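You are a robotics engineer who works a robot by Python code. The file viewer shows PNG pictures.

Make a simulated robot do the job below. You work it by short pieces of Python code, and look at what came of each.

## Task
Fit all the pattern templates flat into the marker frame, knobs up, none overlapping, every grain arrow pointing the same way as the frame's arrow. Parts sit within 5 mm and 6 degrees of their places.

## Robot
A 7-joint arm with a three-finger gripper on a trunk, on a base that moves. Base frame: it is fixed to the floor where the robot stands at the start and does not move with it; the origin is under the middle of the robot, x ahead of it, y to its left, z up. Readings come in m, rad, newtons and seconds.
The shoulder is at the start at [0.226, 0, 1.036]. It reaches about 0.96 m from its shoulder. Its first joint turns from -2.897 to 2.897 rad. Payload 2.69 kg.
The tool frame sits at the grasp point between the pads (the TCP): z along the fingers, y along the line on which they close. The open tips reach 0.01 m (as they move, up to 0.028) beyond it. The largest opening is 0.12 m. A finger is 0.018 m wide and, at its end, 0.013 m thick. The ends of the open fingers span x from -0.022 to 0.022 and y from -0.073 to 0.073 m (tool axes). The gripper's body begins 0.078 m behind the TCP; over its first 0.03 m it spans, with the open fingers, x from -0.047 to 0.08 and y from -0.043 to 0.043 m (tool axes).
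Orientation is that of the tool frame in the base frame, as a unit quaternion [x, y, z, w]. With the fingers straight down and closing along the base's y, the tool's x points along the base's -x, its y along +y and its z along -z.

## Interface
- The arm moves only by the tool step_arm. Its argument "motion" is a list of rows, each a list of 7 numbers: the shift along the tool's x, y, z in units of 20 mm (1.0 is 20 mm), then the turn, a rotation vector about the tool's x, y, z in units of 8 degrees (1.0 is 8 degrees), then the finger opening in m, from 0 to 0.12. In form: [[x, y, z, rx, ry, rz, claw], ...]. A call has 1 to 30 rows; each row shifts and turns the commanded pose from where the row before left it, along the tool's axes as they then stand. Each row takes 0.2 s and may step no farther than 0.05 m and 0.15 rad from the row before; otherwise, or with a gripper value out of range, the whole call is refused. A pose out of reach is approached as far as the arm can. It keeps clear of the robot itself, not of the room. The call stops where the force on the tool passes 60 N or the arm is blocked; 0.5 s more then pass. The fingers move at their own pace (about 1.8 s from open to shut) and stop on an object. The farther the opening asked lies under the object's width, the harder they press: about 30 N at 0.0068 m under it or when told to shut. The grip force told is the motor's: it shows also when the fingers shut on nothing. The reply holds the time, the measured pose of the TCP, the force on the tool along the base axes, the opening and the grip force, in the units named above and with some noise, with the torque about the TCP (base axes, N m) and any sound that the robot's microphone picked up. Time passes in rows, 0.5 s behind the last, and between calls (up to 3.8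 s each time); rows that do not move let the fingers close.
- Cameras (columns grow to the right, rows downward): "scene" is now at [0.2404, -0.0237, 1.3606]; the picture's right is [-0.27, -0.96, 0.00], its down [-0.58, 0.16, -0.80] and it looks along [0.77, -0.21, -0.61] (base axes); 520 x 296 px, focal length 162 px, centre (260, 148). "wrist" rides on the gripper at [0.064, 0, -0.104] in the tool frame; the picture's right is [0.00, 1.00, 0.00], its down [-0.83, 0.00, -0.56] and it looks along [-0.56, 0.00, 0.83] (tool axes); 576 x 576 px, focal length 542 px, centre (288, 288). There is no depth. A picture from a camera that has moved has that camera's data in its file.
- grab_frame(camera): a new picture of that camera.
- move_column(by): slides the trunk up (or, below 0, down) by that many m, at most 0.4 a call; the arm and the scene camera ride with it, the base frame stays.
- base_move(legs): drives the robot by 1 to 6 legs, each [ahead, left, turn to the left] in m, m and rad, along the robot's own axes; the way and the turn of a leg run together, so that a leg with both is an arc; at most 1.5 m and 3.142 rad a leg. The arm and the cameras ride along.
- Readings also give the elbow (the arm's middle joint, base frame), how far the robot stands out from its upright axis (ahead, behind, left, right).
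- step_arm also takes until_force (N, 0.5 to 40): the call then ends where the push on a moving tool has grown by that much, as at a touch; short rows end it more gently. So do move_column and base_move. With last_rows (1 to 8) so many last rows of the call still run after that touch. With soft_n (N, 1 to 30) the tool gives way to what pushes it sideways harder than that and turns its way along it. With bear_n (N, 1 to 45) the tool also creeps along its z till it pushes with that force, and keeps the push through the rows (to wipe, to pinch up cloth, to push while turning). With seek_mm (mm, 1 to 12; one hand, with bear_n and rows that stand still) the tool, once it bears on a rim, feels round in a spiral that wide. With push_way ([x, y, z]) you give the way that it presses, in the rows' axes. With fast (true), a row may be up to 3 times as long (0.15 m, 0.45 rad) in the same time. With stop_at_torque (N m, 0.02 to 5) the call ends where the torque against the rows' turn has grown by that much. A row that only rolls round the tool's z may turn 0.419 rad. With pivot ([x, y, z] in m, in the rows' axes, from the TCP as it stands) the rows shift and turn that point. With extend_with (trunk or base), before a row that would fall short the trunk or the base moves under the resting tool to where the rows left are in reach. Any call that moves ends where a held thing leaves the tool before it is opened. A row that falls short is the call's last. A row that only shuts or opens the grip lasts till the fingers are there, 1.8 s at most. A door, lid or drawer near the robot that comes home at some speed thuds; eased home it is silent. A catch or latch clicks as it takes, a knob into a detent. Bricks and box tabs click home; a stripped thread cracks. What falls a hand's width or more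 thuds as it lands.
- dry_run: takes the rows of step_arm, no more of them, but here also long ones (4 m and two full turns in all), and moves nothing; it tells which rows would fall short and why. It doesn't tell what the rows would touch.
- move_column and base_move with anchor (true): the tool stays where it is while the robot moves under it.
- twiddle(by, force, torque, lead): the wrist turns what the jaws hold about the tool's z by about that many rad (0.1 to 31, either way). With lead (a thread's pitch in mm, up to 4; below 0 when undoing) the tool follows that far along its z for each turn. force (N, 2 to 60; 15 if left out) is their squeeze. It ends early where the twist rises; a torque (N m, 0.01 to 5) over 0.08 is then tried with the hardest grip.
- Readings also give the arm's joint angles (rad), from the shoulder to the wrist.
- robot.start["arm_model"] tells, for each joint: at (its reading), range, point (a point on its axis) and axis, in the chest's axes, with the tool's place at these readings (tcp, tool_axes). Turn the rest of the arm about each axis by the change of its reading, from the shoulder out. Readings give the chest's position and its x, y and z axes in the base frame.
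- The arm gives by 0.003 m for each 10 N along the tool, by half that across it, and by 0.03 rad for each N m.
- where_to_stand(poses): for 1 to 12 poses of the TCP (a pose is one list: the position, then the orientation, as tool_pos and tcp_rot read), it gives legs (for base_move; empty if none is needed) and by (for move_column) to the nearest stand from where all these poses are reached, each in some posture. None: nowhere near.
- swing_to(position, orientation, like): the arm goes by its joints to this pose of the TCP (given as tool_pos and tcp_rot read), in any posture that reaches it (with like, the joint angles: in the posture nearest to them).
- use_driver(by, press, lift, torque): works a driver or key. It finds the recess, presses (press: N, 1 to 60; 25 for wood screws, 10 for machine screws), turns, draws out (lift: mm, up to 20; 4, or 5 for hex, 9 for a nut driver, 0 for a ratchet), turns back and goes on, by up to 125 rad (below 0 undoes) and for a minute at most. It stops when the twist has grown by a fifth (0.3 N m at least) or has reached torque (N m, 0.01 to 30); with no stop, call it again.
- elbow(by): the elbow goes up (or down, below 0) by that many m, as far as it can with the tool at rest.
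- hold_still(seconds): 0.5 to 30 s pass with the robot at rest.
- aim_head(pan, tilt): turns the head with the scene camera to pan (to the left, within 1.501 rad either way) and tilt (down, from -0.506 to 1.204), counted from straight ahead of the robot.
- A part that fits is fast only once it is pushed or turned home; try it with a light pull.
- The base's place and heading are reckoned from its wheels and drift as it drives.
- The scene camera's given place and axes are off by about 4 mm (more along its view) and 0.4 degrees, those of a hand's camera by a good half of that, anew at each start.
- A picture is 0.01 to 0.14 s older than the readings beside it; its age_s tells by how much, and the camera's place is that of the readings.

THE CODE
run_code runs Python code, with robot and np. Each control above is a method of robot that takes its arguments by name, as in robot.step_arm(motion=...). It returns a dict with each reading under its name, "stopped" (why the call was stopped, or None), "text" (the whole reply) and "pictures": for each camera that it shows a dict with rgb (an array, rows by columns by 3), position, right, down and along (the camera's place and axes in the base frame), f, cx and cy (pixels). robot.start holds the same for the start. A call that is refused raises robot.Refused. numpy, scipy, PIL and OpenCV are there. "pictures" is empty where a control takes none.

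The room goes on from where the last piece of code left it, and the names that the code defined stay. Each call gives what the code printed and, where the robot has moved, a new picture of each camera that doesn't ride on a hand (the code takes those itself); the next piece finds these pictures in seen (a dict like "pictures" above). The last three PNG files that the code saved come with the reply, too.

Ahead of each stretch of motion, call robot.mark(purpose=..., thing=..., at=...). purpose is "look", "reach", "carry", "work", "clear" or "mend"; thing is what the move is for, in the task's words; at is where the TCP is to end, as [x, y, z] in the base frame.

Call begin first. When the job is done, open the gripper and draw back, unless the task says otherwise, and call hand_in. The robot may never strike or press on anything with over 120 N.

Request:
begin()

```text
The code runs in /workdir/runs/start0.
time_s: 0.0
tool_pos: [0.4371, 0.2349, 1.0684]
tcp_rot: [0.0, 1.0, 0.0, 0.0]
wrist_force: [0.9, 0.5, 0.1]
moment: [0.02, -0.04, 0.0]
gripper_width: 0.1201
grasp_force: 0.0
joint angles: [0.323, 1.89, -0.935, 2.121, -0.935, 1.894, -1.131]
elbow: [0.5532, -0.0827, 1.17]
trunk travel left (down, up): [-0.613, 0.0]
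robot x, y, heading: [-0.0009, 0.001, -0.0]
stands out: [0.629, 0.306, 0.317, 0.306]
chest position: [0.1255, -0.0001, 1.0379]
chest axes: [[1.0, 0.0, 0.0], [0.0, 1.0, 0.0], [0.0, 0.0, 1.0]]
head pan, tilt: [-0.274, 0.651]
at 0 s; pictures: scene
```

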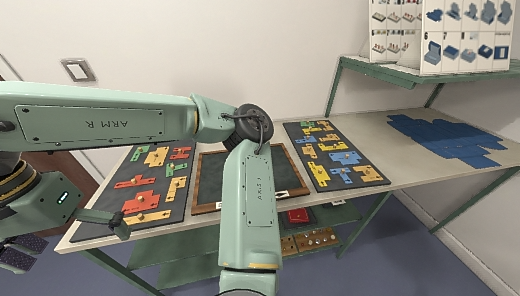

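```python
print(robot.start.keys())
for k,v in robot.start.items():
    if k not in('pictures',): print(k, v)
from PIL import Image
import cv2
r=robot.grab_frame(camera='scene'); p=r['pictures']['scene']
print({k:v for k,v in p.items() if k!='rgb'})
Image.fromarray(p['rgb']).resize((1560,888),Image.LANCZOS).save('s.png')
r=robot.grab_frame(camera='wrist'); p=r['pictures']['wrist']
print({k:v for k,v in p.items() if k!='rgb'})
Image.fromarray(p['rgb']).save('w.png')
```

```text
dict_keys(['stopped', 'text', 'time_s', 'tool_pos', 'tcp_rot', 'wrist_force', 'moment', 'gripper_width', 'grasp_force', 'joint angles', 'elbow', 'trunk travel left (down, up)', 'robot x, y, heading', 'stands out', 'chest position', 'chest axes', 'head pan, tilt', 'pictures', 'arm_model'])
stopped None
text time_s: 0.0
tool_pos: [0.4371, 0.2349, 1.0684]
tcp_rot: [0.0, 1.0, 0.0, 0.0]
wrist_force: [0.9, 0.5, 0.1]
moment: [0.02, -0.04, 0.0]
gripper_width: 0.1201
grasp_force: 0.0
joint angles: [0.323, 1.89, -0.935, 2.121, -0.935, 1.894, -1.131]
elbow: [0.5532, -0.0827, 1.17]
trunk travel left (down, up): [-0.613, 0.0]
robot x, y, heading: [-0.0009, 0.001, -0.0]
stands out: [0.629, 0.306, 0.317, 0.306]
chest position: [0.1255, -0.0001, 1.0379]
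chest axes: [[1.0, 0.0, 0.0], [0.0, 1.0, 0.0], [0.0, 0.0, 1.0]]
head pan, tilt: [-0.274, 0.651]
time_s 0.0
tool_pos [0.4371, 0.2349, 1.0684]
tcp_rot [0.0, 1.0, 0.0, 0.0]
wrist_force [0.9, 0.5, 0.1]
moment [0.02, -0.04, 0.0]
gripper_width 0.1201
grasp_force 0.0
joint angles [0.323, 1.89, -0.935, 2.121, -0.935, 1.894, -1.131]
elbow [0.5532, -0.0827, 1.17]
trunk travel left (down, up) [-0.613, 0.0]
robot x, y, heading [-0.0009, 0.001, -0.0]
stands out [0.629, 0.306, 0.317, 0.306]
chest position [0.1255, -0.0001, 1.0379]
chest axes [[1.0, 0.0, 0.0], [0.0, 1.0, 0.0], [0.0, 0.0, 1.0]]
head pan, tilt [-0.274, 0.651]
arm_model {'at': [0.32306, 1.89002, -0.93462, 2.12005, -0.93619, 1.89351, -1.13115], 'range': [[-2.86234, 2.86234], [-1.15192, 2.16421], [-2.56563, 2.56563], [0.03491, 2.56563], [-2.86234, 2.86234], [-2.00713, 2.00713], [-3.00197, 3.00197]], 'point': [[0.1, 0.0, 0.1], [0.1, 0.0, 0.0], [0.1972, -0.0326, 0.0339], [0.4269, -0.0795, 0.1329], [0.409, 0.0254, 0.1893], [0.3104, 0.2356, 0.2669], [0.3104, 0.2356, 0.1969]], 'axis': [[0.0, 0.0, -1.0], [-0.3175, -0.9483, 0.0], [0.9004, -0.3015, 0.3138], [-0.428, -0.4832, 0.7638], [-0.403, 0.8585, 0.3172], [-0.9052, -0.425, 0.0002], [-0.0002, 0.0, -1.0]], 'slides': [False, False, False, False, False, False, False], 'tcp': [0.3103, 0.2356, 0.0315], 'tool_axes': [[-1.0, 0.0008, 0.0002], [0.0008, 1.0, 0.0], [-0.0002, 0.0, -1.0]]}
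{'position': array([ 0.2404, -0.0237,  1.3606]), 'right': array([-0.2698, -0.9629,  0.    ]), 'down': array([-0.5841,  0.1636, -0.795 ]), 'along': array([ 0.7656, -0.2145, -0.6066]), 'f': 162.3, 'cx': 260.0, 'cy': 148.0, 'age_s': 0.036}
{'position': array([0.3713, 0.2354, 1.1716]), 'right': array([-2.9e-03,  1.0e+00, -6.0e-04]), 'down': array([0.8317, 0.0028, 0.5552]), 'along': array([ 0.5552,  0.0011, -0.8317]), 'f': 542.5, 'cx': 288.0, 'cy': 288.0, 'age_s': 0.032}
at 0 s; pictures: s.png, w.png
```

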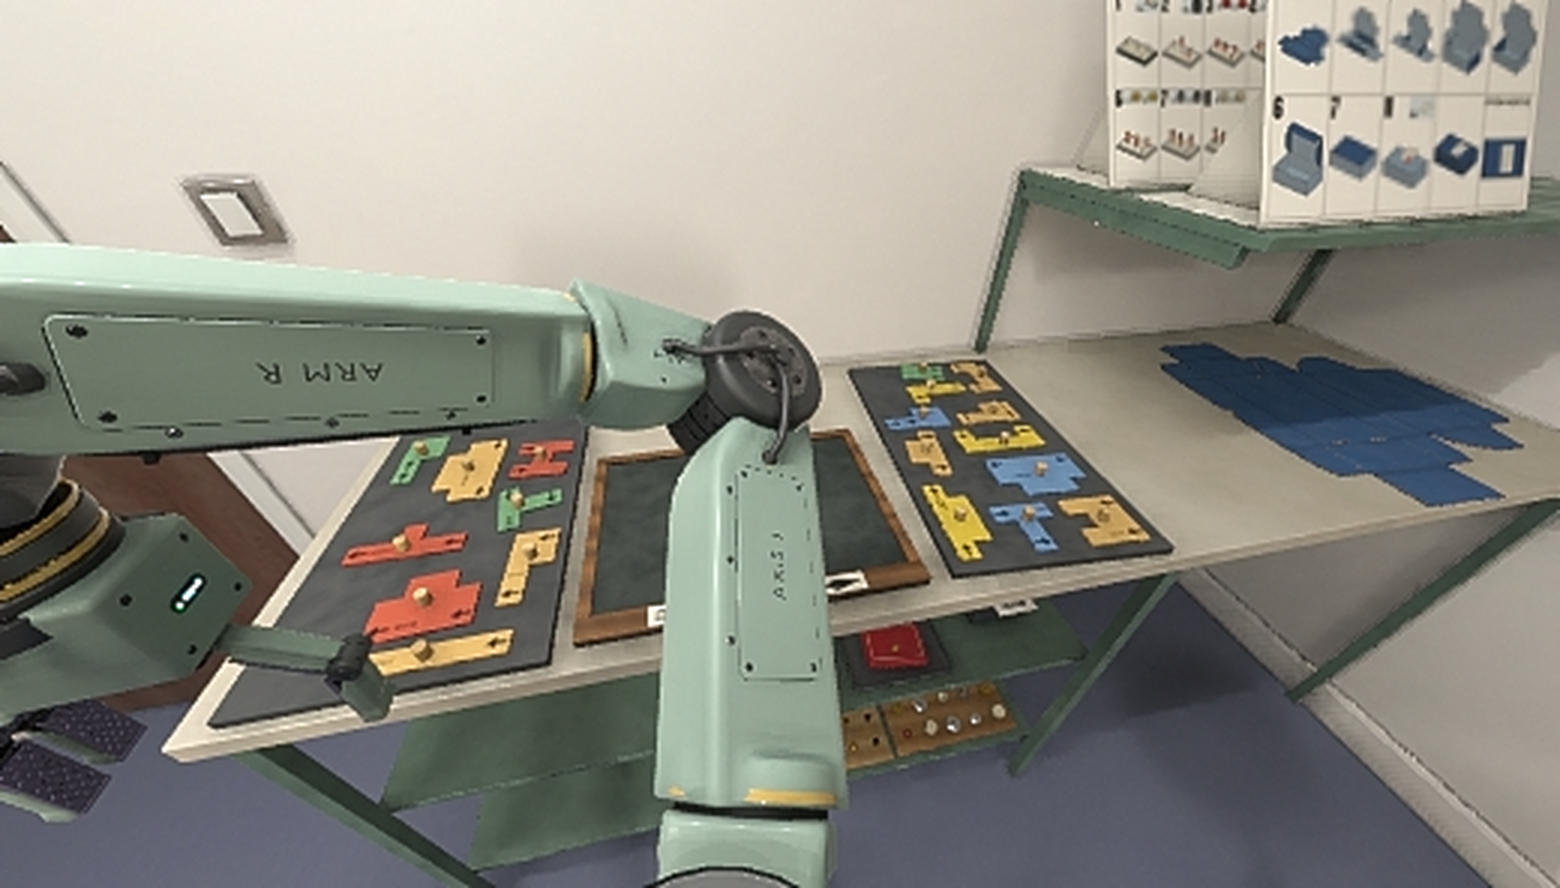

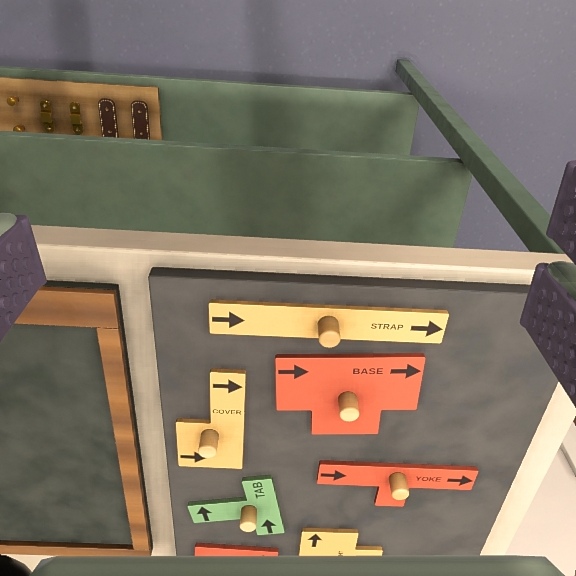

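```python
from scipy.spatial.transform import Rotation as Rot
import pickle
def grab(cam,n=4):
    ps=[robot.grab_frame(camera=cam)['pictures'][cam] for _ in range(n)]
    p=dict(ps[-1]); p['rgb']=np.mean([q['rgb'].astype(np.float32) for q in ps],0)
    for k in('position','right','down','along'): p[k]=np.mean([q[k] for q in ps],0)
    return p
def ray(p,u,v):
    d=p['along']+p['right']*(u-p['cx'])/p['f']+p['down']*(v-p['cy'])/p['f']; return d/np.linalg.norm(d)
def onz(p,u,v,z):
    d=ray(p,u,v); return p['position']+d*(z-p['position'][2])/d[2]
def proj(p,X):
    X=np.asarray(X,float)-p['position']; a=X@p['along']
    return np.stack([p['cx']+p['f']*(X@p['right'])/a,p['cy']+p['f']*(X@p['down'])/a],-1)
def tri(obs):
    A=np.zeros((3,3));b=np.zeros(3)
    for p,u,v in obs:
        d=ray(p,u,v);M=np.eye(3)-np.outer(d,d);A+=M;b+=M@p['position']
    X=np.linalg.solve(A,b); return X,[np.round(proj(p,X)-[u,v],1) for p,u,v in obs]
def save(a,name,s=1):
    im=Image.fromarray(np.clip(a,0,255).astype(np.uint8))
    if s!=1: im=im.resize((int(im.width*s),int(im.height*s)),Image.LANCZOS)
    im.save(name)
def ortho(p,z,x0,x1,y0,y1,res=0.001):
    # picture: up = +x, left = +y
    xs=np.arange(x1,x0,-res); ys=np.arange(y1,y0,-res)
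    X,Y=np.meshgrid(xs,ys,indexing='ij')
    uv=proj(p,np.stack([X,Y,np.full_like(X,z)],-1)).astype(np.float32)
    return cv2.remap(p['rgb'].astype(np.float32),uv[...,0]-0.5,uv[...,1]-0.5,cv2.INTER_CUBIC)
S0=grab('scene',8);W0=grab('wrist',8)
for (a,b),(c,d) in [((152,268),(550/3,665/3)),((118,285),(575/3,645/3)),((329,333),(420/3,650/3)),((349,407),(421/3,594/3)),((400,488),(402/3,541/3)),((248,520),(517/3,497/3)),((208,445),(535/3,548/3))]:
    print(tri([(W0,a,b),(S0,c,d)]))
save(S0['rgb'][100:250,40:420],'s.png',4)
save(W0['rgb'],'w.png',2)
```

```text
(array([0.56939026, 0.14156306, 0.85203726]), [array([-0.1,  1.3]), array([0. , 0.3])])
(array([0.58364215, 0.11608652, 0.85404649]), [array([-0.1,  3. ]), array([0.1, 0.6])])
(array([0.60395256, 0.2640137 , 0.88085362]), [array([0.1, 2. ]), array([0.1, 0.4])])
(array([0.68048875, 0.28346369, 0.87828712]), [array([0.8, 4.3]), array([0.3, 0.9])])
(array([0.78714177, 0.33648693, 0.87107395]), [array([0.9, 2.2]), array([0.3, 0.4])])
(array([0.82845192, 0.20043172, 0.87649983]), [array([0.8, 3. ]), array([0.3, 0.5])])
(array([0.73244877, 0.16954985, 0.86796746]), [array([0.1, 0.6]), array([0.1, 0.1])])
at 0 s; pictures: s.png, w.png
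```

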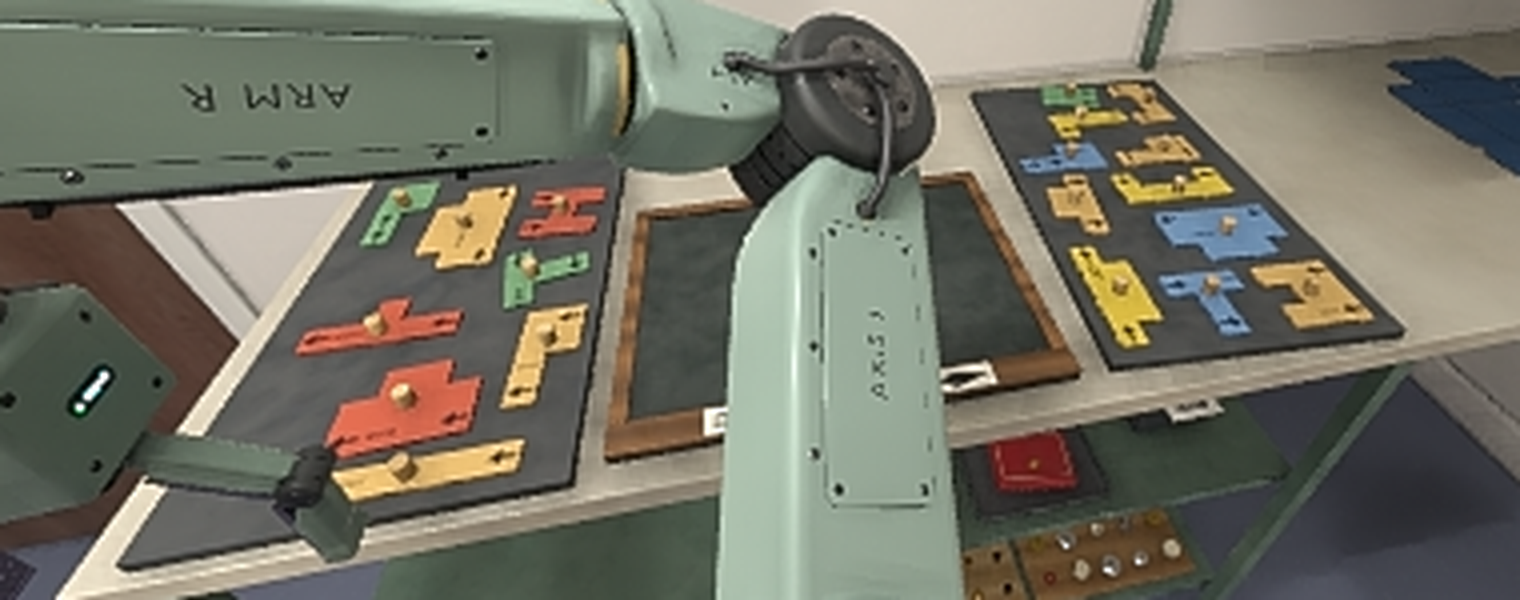

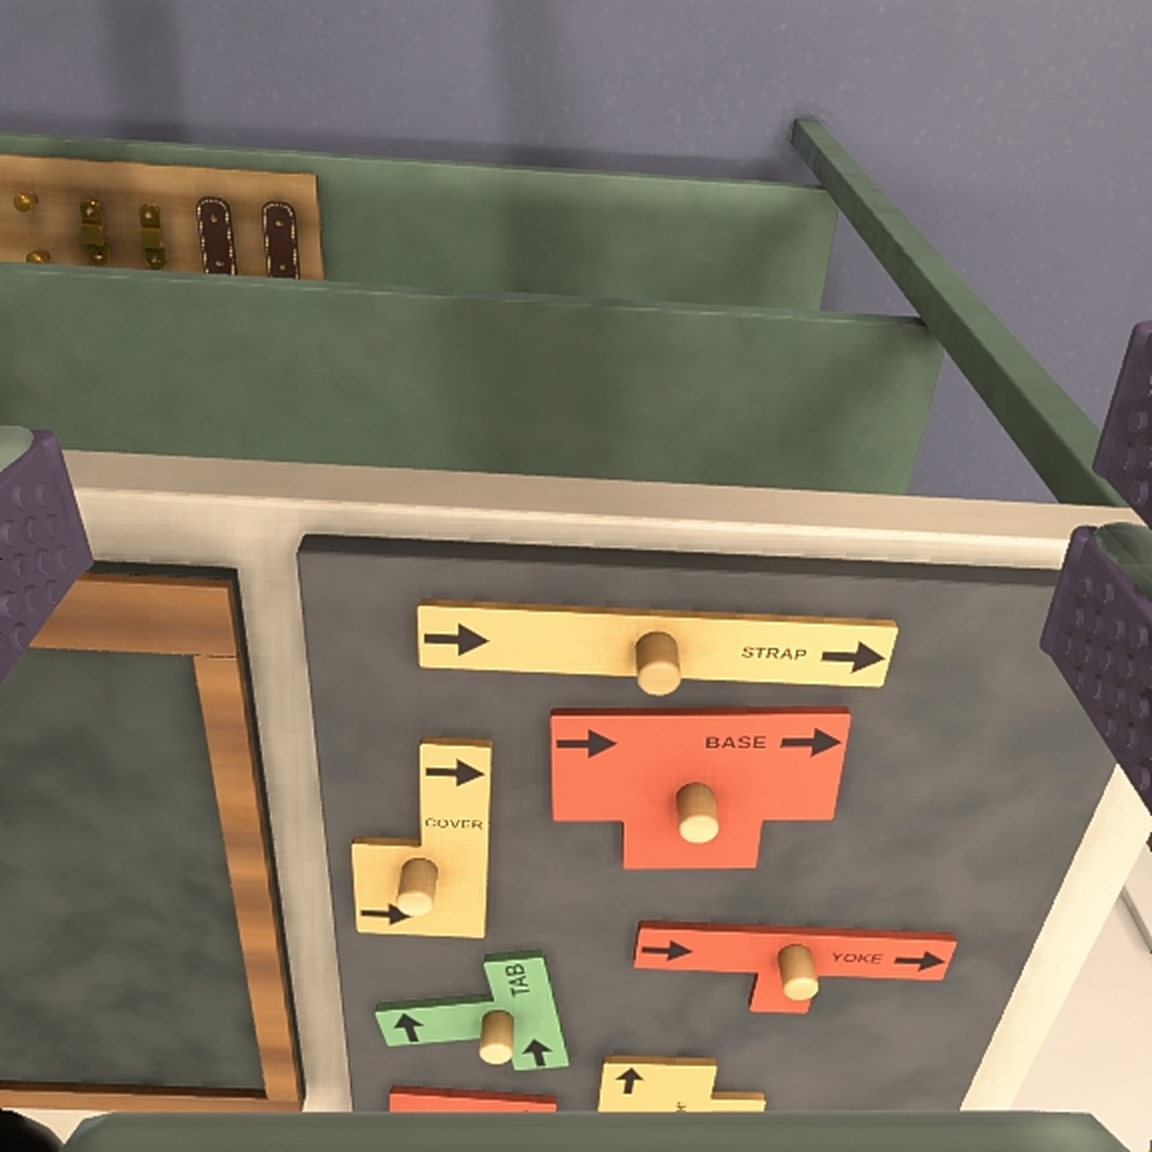

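```python
save(ortho(S0,0.855,0.5,1.3,-0.75,0.55,0.001),'s.png')
save(ortho(W0,0.855,0.5,1.0,0.0,0.5,0.0005),'w.png')
```

```text
at 0 s; pictures: s.png, w.png
```

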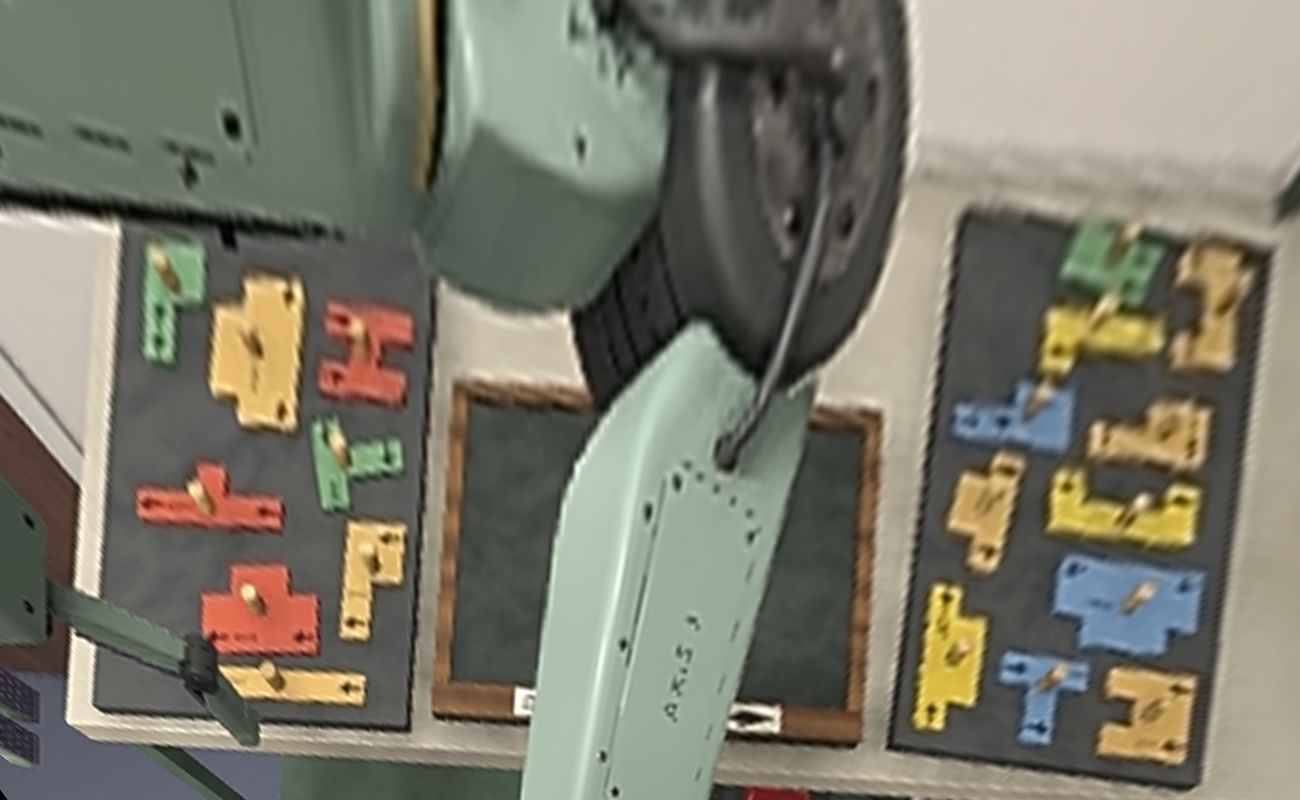

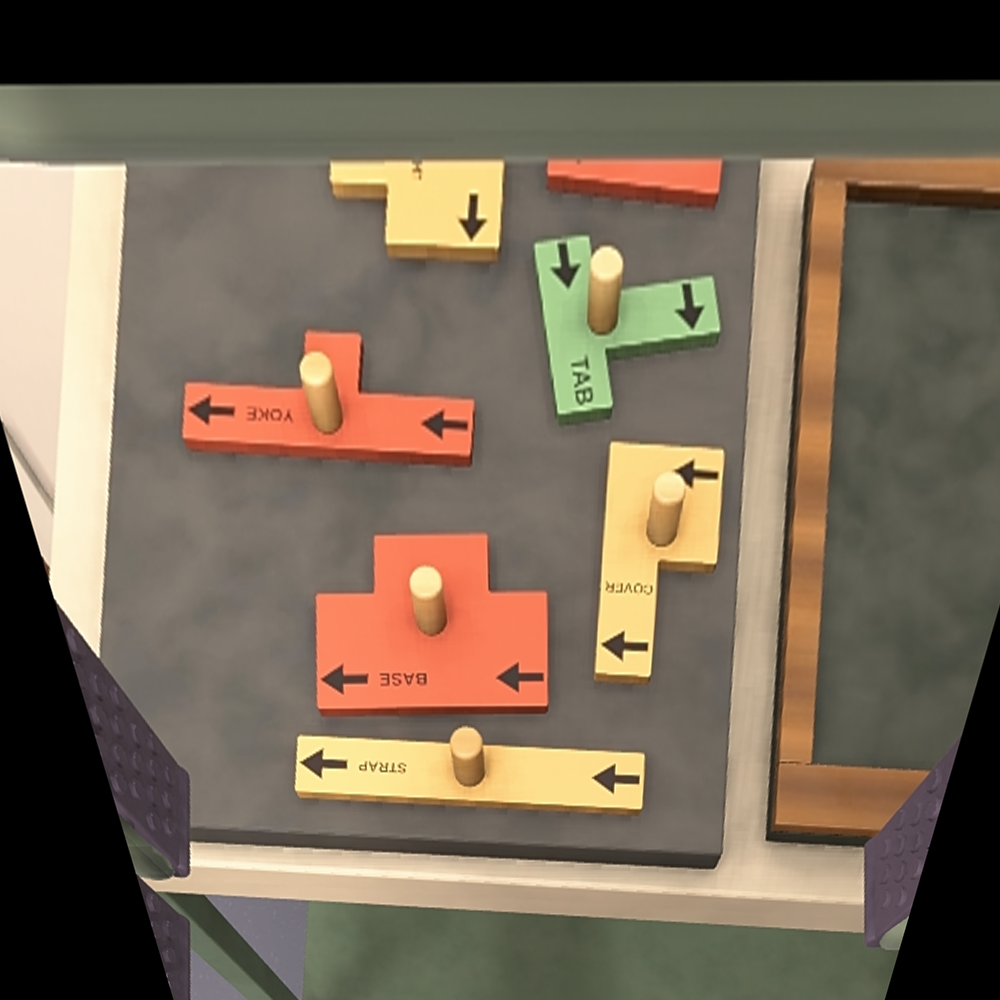

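```python
def qdown(yaw):  # yaw 0: camera on the robot's side, closing along y
    return (Rot.from_euler('z',yaw)*Rot.from_quat([0,1,0,0])).as_quat()
def P(x,y,z,yaw=0): return [x,y,z]+[float(a) for a in qdown(yaw)]
right=[(1.04,-0.57),(1.0,-0.67),(0.615,-0.49),(0.58,-0.6),(0.64,-0.4),(0.87,0.06),(0.62,-0.28),(0.64,0.07)]
left=[(1.02,0.39),(0.61,0.27),(0.86,-0.29),(0.62,-0.28),(0.64,0.07),(0.96,0.19)]
for s in(right,left):
    print(robot.where_to_stand(poses=[P(x,y,0.88) for x,y in s])['text'])
for u,v in[(165,750),(850,625),(1165,555),(1550,495)]: print(onz(S0,u/3,v/3,0.845))
for u,v in[(100,490),(1050,540)]: print(onz(W0,u/2,v/2,0.845))
save(S0['rgb'][175:215,255:325],'s.png',16)
```

```text
legs: [[0.225, -0.375, 0.0]]
by: -0.2
legs: [[0.225, 0.075, 0.0], [0.0, 0.0, 0.262]]
by: -0.1
[0.58497637 0.4911165  0.845     ]
[ 0.53169888 -0.19065453  0.845     ]
[ 0.51468323 -0.6379558   0.845     ]
[ 0.44798484 -1.30929709  0.845     ]
[0.55430836 0.072059   0.845     ]
[0.57344624 0.40357056 0.845     ]
at 0 s; pictures: scene, s.png
```

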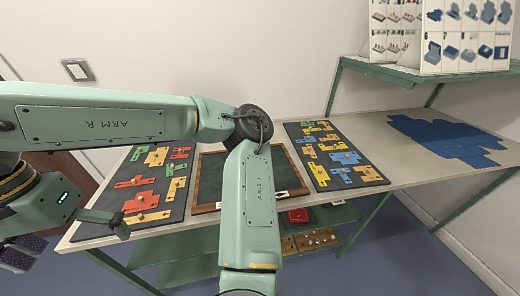

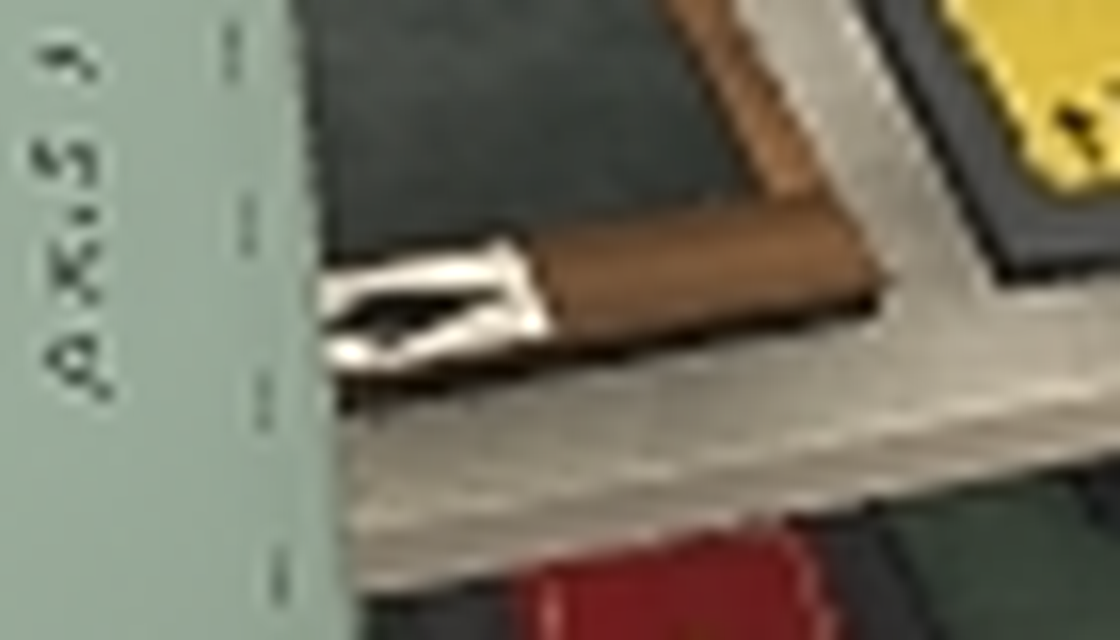

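```python
from scipy.optimize import least_squares
AM=robot.start['arm_model']; q_at=np.array(AM['at']); QR=np.array(AM['range'])
AP=np.array(AM['point']); AX=np.array(AM['axis']); AX/=np.linalg.norm(AX,axis=1)[:,None]
T0=np.array(AM['tcp']); R0=Rot.from_matrix(np.array(AM['tool_axes']).T).as_matrix()
def fk(q,full=False):
    R=np.eye(3);t=np.zeros(3);pts=[]
    for i in range(7):
        pts.append(R@AP[i]+t)
        Ri=Rot.from_rotvec(AX[i]*(q[i]-q_at[i])).as_matrix()
        t=R@(AP[i]-Ri@AP[i])+t; R=R@Ri
    return (R@T0+t,R@R0,pts) if full else (R@T0+t,R@R0)
def ik(pos,Rm,q0,w=0.003):
    def f(q):
        p,R=fk(q); return np.r_[p-pos,0.3*Rot.from_matrix(R@Rm.T).as_rotvec(),w*(q-q0)]
    s=least_squares(f,np.clip(q0,QR[:,0]+.01,QR[:,1]-.01),bounds=(QR[:,0],QR[:,1])); return s.x,np.linalg.norm(s.fun[:6])
def Rd(yaw): return Rot.from_quat(qdown(yaw)).as_matrix()
np.set_printoptions(precision=4,suppress=True,linewidth=160)
print(np.round(fk(np.zeros(7),True)[2],3),fk(np.zeros(7)))
for base,S in[((0.19,-0.38),right),((0.21,0.08),left)]:
  for cz in (1.038,0.94):
    print(base,cz)
    for x,y in S:
        q,e=ik(np.array([x-base[0]-0.1255,y-base[1],0.875-cz]),Rd(0),q_at)
        print(x,y,np.round(q,2),round(e,4),np.round(fk(q,True)[2][3]+[base[0]+.1255,base[1],cz],2))
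```

```text
[[ 0.1    0.     0.1  ]
 [ 0.1    0.     0.   ]
 [ 0.1   -0.    -0.108]
 [ 0.135 -0.    -0.36 ]
 [ 0.1   -0.    -0.475]
 [ 0.1   -0.    -0.72 ]
 [ 0.1    0.    -0.79 ]] (array([ 0.1001,  0.    , -0.9554]), array([[-1.    ,  0.0001,  0.    ],
       [ 0.0001,  1.    ,  0.    ],
       [-0.    ,  0.    , -1.    ]]))
(0.19, -0.38) 1.038
1.04 -0.57 [ 0.83  1.65 -1.49  1.06 -1.54  1.68 -2.9 ] 0.0001 [ 0.68 -0.62  1.07]
1.0 -0.67 [ 1.02  1.64 -1.47  1.13 -1.57  1.68 -3.  ] 0.012 [ 0.63 -0.67  1.07]
0.615 -0.49 [ 1.68  1.32 -1.17  2.57 -1.32  2.01 -2.24] 0.0266 [ 0.41 -0.73  0.96]
0.58 -0.6 [ 2.09  1.3  -1.2   2.53 -1.42  2.01 -2.72] 0.0002 [ 0.27 -0.7   0.95]
0.64 -0.4 [ 1.29  1.38 -1.2   2.57 -1.3   1.94 -1.84] 0.0284 [ 0.55 -0.71  0.98]
0.87 0.06 [-0.17  1.66 -1.5   1.19 -1.51  1.67 -1.78] 0.0001 [ 0.76 -0.28  1.07]
0.62 -0.28 [ 0.81  1.57 -1.26  2.57 -1.26  1.75 -1.36] 0.0267 [ 0.69 -0.62  1.05]
0.64 0.07 [-0.21  1.68 -1.47  1.78 -1.45  1.65 -1.14] 0.0 [ 0.76 -0.27  1.08]
(0.19, -0.38) 0.94
1.04 -0.57 [ 0.77  1.78 -1.41  0.94 -1.5   1.82 -2.95] 0.0002 [ 0.69 -0.6   1.02]
1.0 -0.67 [ 0.99  1.73 -1.32  1.07 -1.57  1.84 -3.  ] 0.0202 [ 0.64 -0.66  1.  ]
0.615 -0.49 [ 1.64  1.51 -0.86  2.53 -0.99  2.01 -2.14] 0.0001 [ 0.42 -0.74  0.94]
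0.58 -0.6 [ 2.03  1.53 -0.95  2.41 -1.11  2.01 -2.67] 0.0001 [ 0.28 -0.72  0.94]
0.64 -0.4 [ 1.22  1.51 -0.86  2.53 -0.99  2.01 -1.72] 0.0001 [ 0.56 -0.71  0.94]
0.87 0.06 [-0.22  1.79 -1.43  1.07 -1.44  1.8  -1.82] 0.0001 [ 0.75 -0.27  1.02]
0.62 -0.28 [ 0.73  1.57 -0.89  2.53 -0.99  1.94 -1.23] 0.0 [ 0.7  -0.6   0.96]
0.64 0.07 [-0.23  1.82 -1.35  1.69 -1.29  1.75 -1.17] 0.0 [ 0.75 -0.27  1.04]
(0.21, 0.08) 1.038
1.02 0.39 [ 0.02  1.66 -1.51  1.   -1.53  1.67 -2.15] 0.0001 [0.79 0.11 1.07]
0.61 0.27 [ 0.46  1.65 -1.31  2.57 -1.3   1.65 -1.02] 0.0034 [ 0.77 -0.05  1.07]
0.86 -0.29 [ 1.49  1.59 -1.41  1.59 -1.57  1.73 -3.  ] 0.0175 [ 0.5  -0.28  1.05]
0.62 -0.28 [ 2.06  1.37 -1.24  2.17 -1.57  1.98 -3.  ] 0.0295 [ 0.3  -0.25  0.98]
0.64 0.07 [ 1.25  1.39 -1.19  2.57 -1.25  1.94 -1.79] 0.0443 [ 0.58 -0.25  0.99]
0.96 0.19 [ 0.62  1.63 -1.44  1.65 -1.5   1.69 -2.1 ] 0.0001 [ 0.75 -0.1   1.06]
(0.21, 0.08) 0.94
1.02 0.39 [-0.04  1.79 -1.45  0.87 -1.48  1.8  -2.21] 0.0002 [0.78 0.13 1.02]
0.61 0.27 [ 0.45  1.75 -1.01  2.45 -1.02  1.77 -1.03] 0.0 [ 0.76 -0.04  1.02]
0.86 -0.29 [ 1.42  1.61 -1.17  1.5  -1.57  1.97 -3.  ] 0.0208 [ 0.52 -0.27  0.97]
0.62 -0.28 [ 2.04  1.56 -1.08  2.08 -1.35  2.01 -3.  ] 0.0242 [ 0.3  -0.26  0.95]
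0.64 0.07 [ 1.19  1.51 -0.82  2.57 -0.93  2.01 -1.64] 0.0049 [ 0.59 -0.24  0.94]
0.96 0.19 [ 0.58  1.73 -1.29  1.56 -1.41  1.85 -2.12] 0.0001 [ 0.75 -0.09  1.01]
at 0 s; pictures: none, as the robot has not moved
```

```python
LOG=[]
def show(r):
    print({k:(np.round(r[k],4).tolist() if not isinstance(r[k],(str,type(None))) else r[k]) for k in('stopped','time_s','tool_pos','tcp_rot','wrist_force','gripper_width','grasp_force','joint angles','elbow','robot x, y, heading','chest position') if k in r})
def shot(cam='wrist',n=6):
    rs=[robot.grab_frame(camera=cam) for _ in range(n)]
    ps=[r['pictures'][cam] for r in rs]
    p=dict(ps[-1]); p['rgb']=np.mean([q['rgb'].astype(np.float32) for q in ps],0)
    for k in('position','right','down','along'): p[k]=np.mean([q[k] for q in ps],0)
    p['keys']=list(rs[-1].keys()); p['all']=np.array([np.r_[q['position'],q['right'],q['down'],q['along']] for q in ps])
    return p
robot.mark(purpose='look',thing='pattern templates and marker frame',at=[0.59,-0.115,1.068])
r=robot.base_move(legs=[[0.15,-0.07,0]]); show(r)
W1=shot(); S1=shot('scene'); print(W1['keys'],W1['all'].std(0))
r=robot.base_move(legs=[[0.0,-0.28,0]]); show(r)
W2=shot(); S2=shot('scene')
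save(ortho(W1,0.855,0.52,1.12,-0.05,0.55,0.0005),'a.png')
save(ortho(W2,0.855,0.52,1.12,-0.5,0.2,0.0005),'b.png')
save(W2['rgb'],'c.png',2)
```

```text
{'stopped': None, 'time_s': 1.7, 'tool_pos': [0.5855, 0.1662, 1.0681], 'tcp_rot': [0.001, 1.0, 0.0, 0.0], 'wrist_force': [1.2, -0.3, 0.1], 'gripper_width': 0.1201, 'grasp_force': 0.1, 'joint angles': [0.323, 1.89, -0.935, 2.121, -0.935, 1.894, -1.131], 'elbow': [0.7028, -0.1488, 1.1683], 'robot x, y, heading': [0.1479, -0.0655, -0.005], 'chest position': [0.275, -0.069, 1.0364]}
['stopped', 'text', 'taken', 'pictures'] [0. 0. 0. 0. 0. 0. 0. 0. 0. 0. 0. 0.]
{'stopped': None, 'time_s': 4.5, 'tool_pos': [0.5875, -0.1198, 1.0673], 'tcp_rot': [0.001, 1.0, 0.0, 0.0], 'wrist_force': [0.0, 0.6, -0.1], 'gripper_width': 0.1201, 'grasp_force': 0.0, 'joint angles': [0.323, 1.89, -0.934, 2.121, -0.935, 1.894, -1.131], 'elbow': [0.7025, -0.4359, 1.1698], 'robot x, y, heading': [0.1496, -0.3565, -0.007], 'chest position': [0.2752, -0.3544, 1.0361]}
at 5 s; pictures: scene, a.png, b.png, c.png
```

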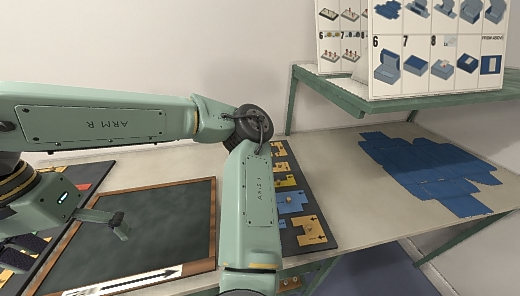

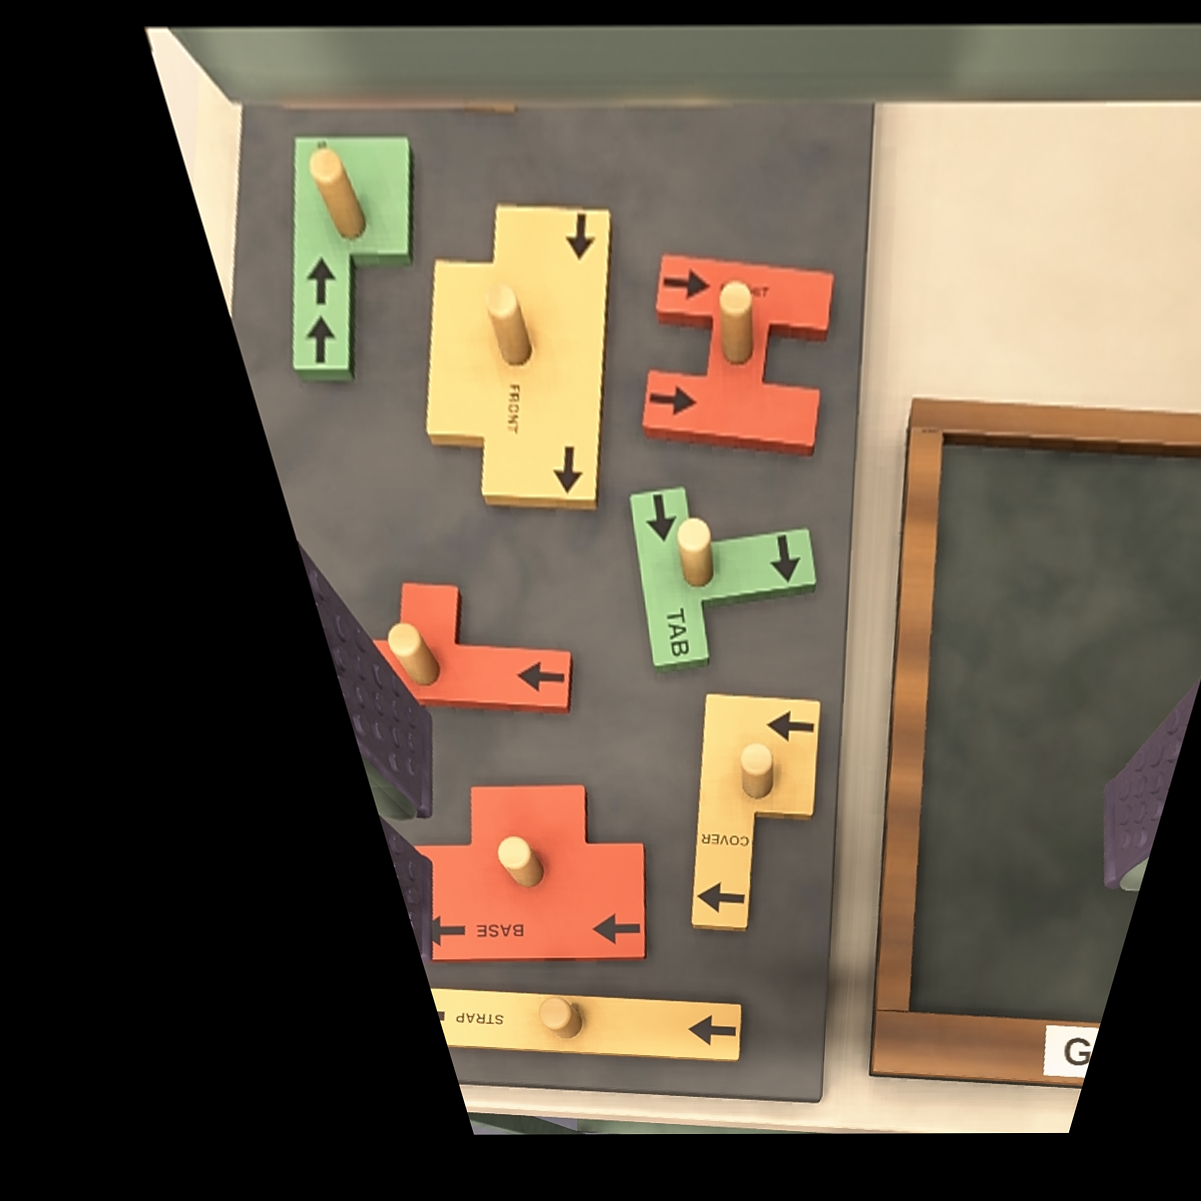

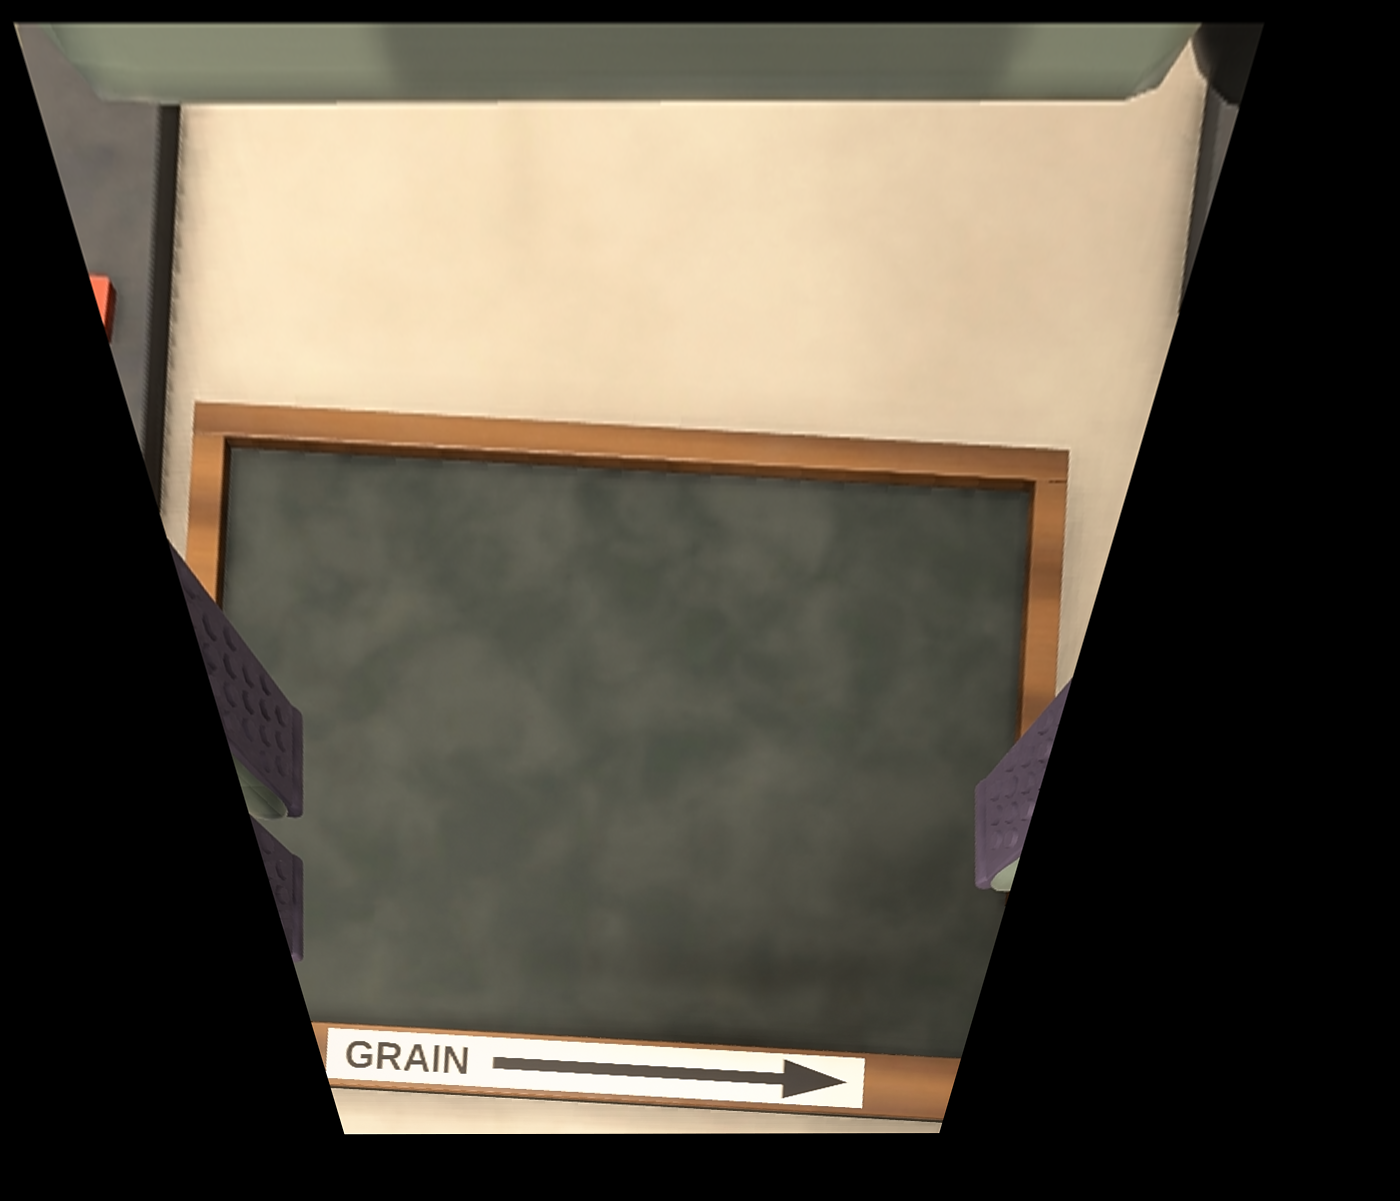

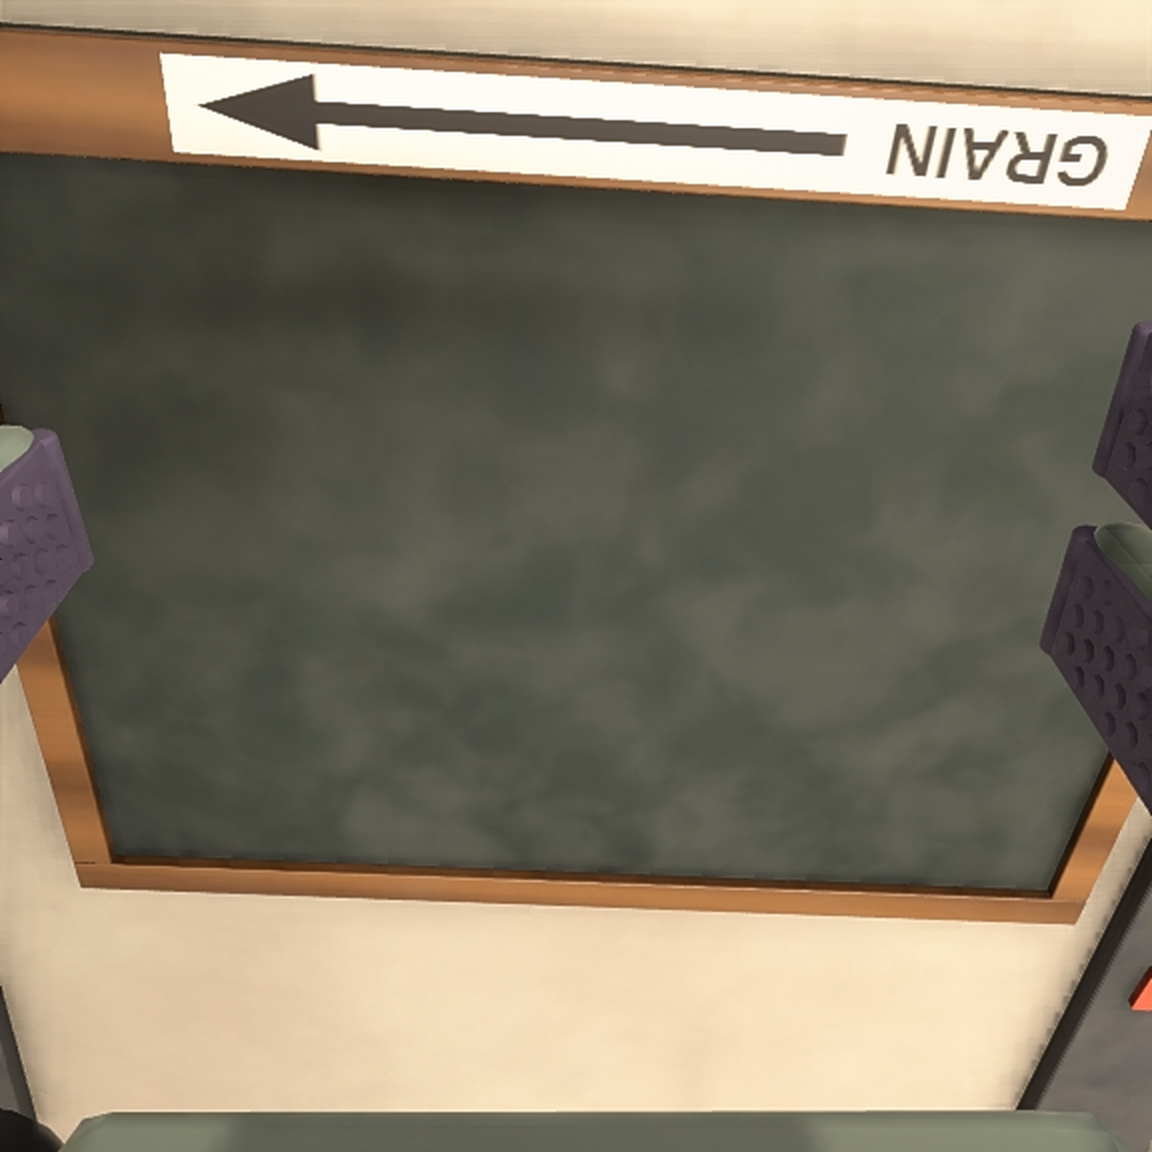

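```python
print(tri([(S0,1022/3,170/3),(S2,293,65)]))
print(tri([(S0,1245/3,262/3),(S2,361,117)]))
print(tri([(S0,1262/3,222/3),(S2,369,99)]))
print(tri([(S0,982/3,350/3),(S2,288,136)]))
save(S1['rgb'],'a.png',3);save(S2['rgb'],'b.png',3)
save(W1['rgb'][456:576,250:576],'c.png',4)
```

```text
(array([ 1.1037, -0.7293,  1.2183]), [array([-0. , -0.2]), array([0. , 0.2])])
(array([ 0.6522, -0.6961,  1.1884]), [array([-0.6, -0.8]), array([0.9, 1.3])])
(array([ 0.6634, -0.7085,  1.2271]), [array([-0.2, -0.4]), array([0.3, 0.6])])
(array([ 1.0916, -0.7411,  0.8567]), [array([0. , 0.1]), array([-0. , -0.1])])
at 5 s; pictures: a.png, b.png, c.png
```

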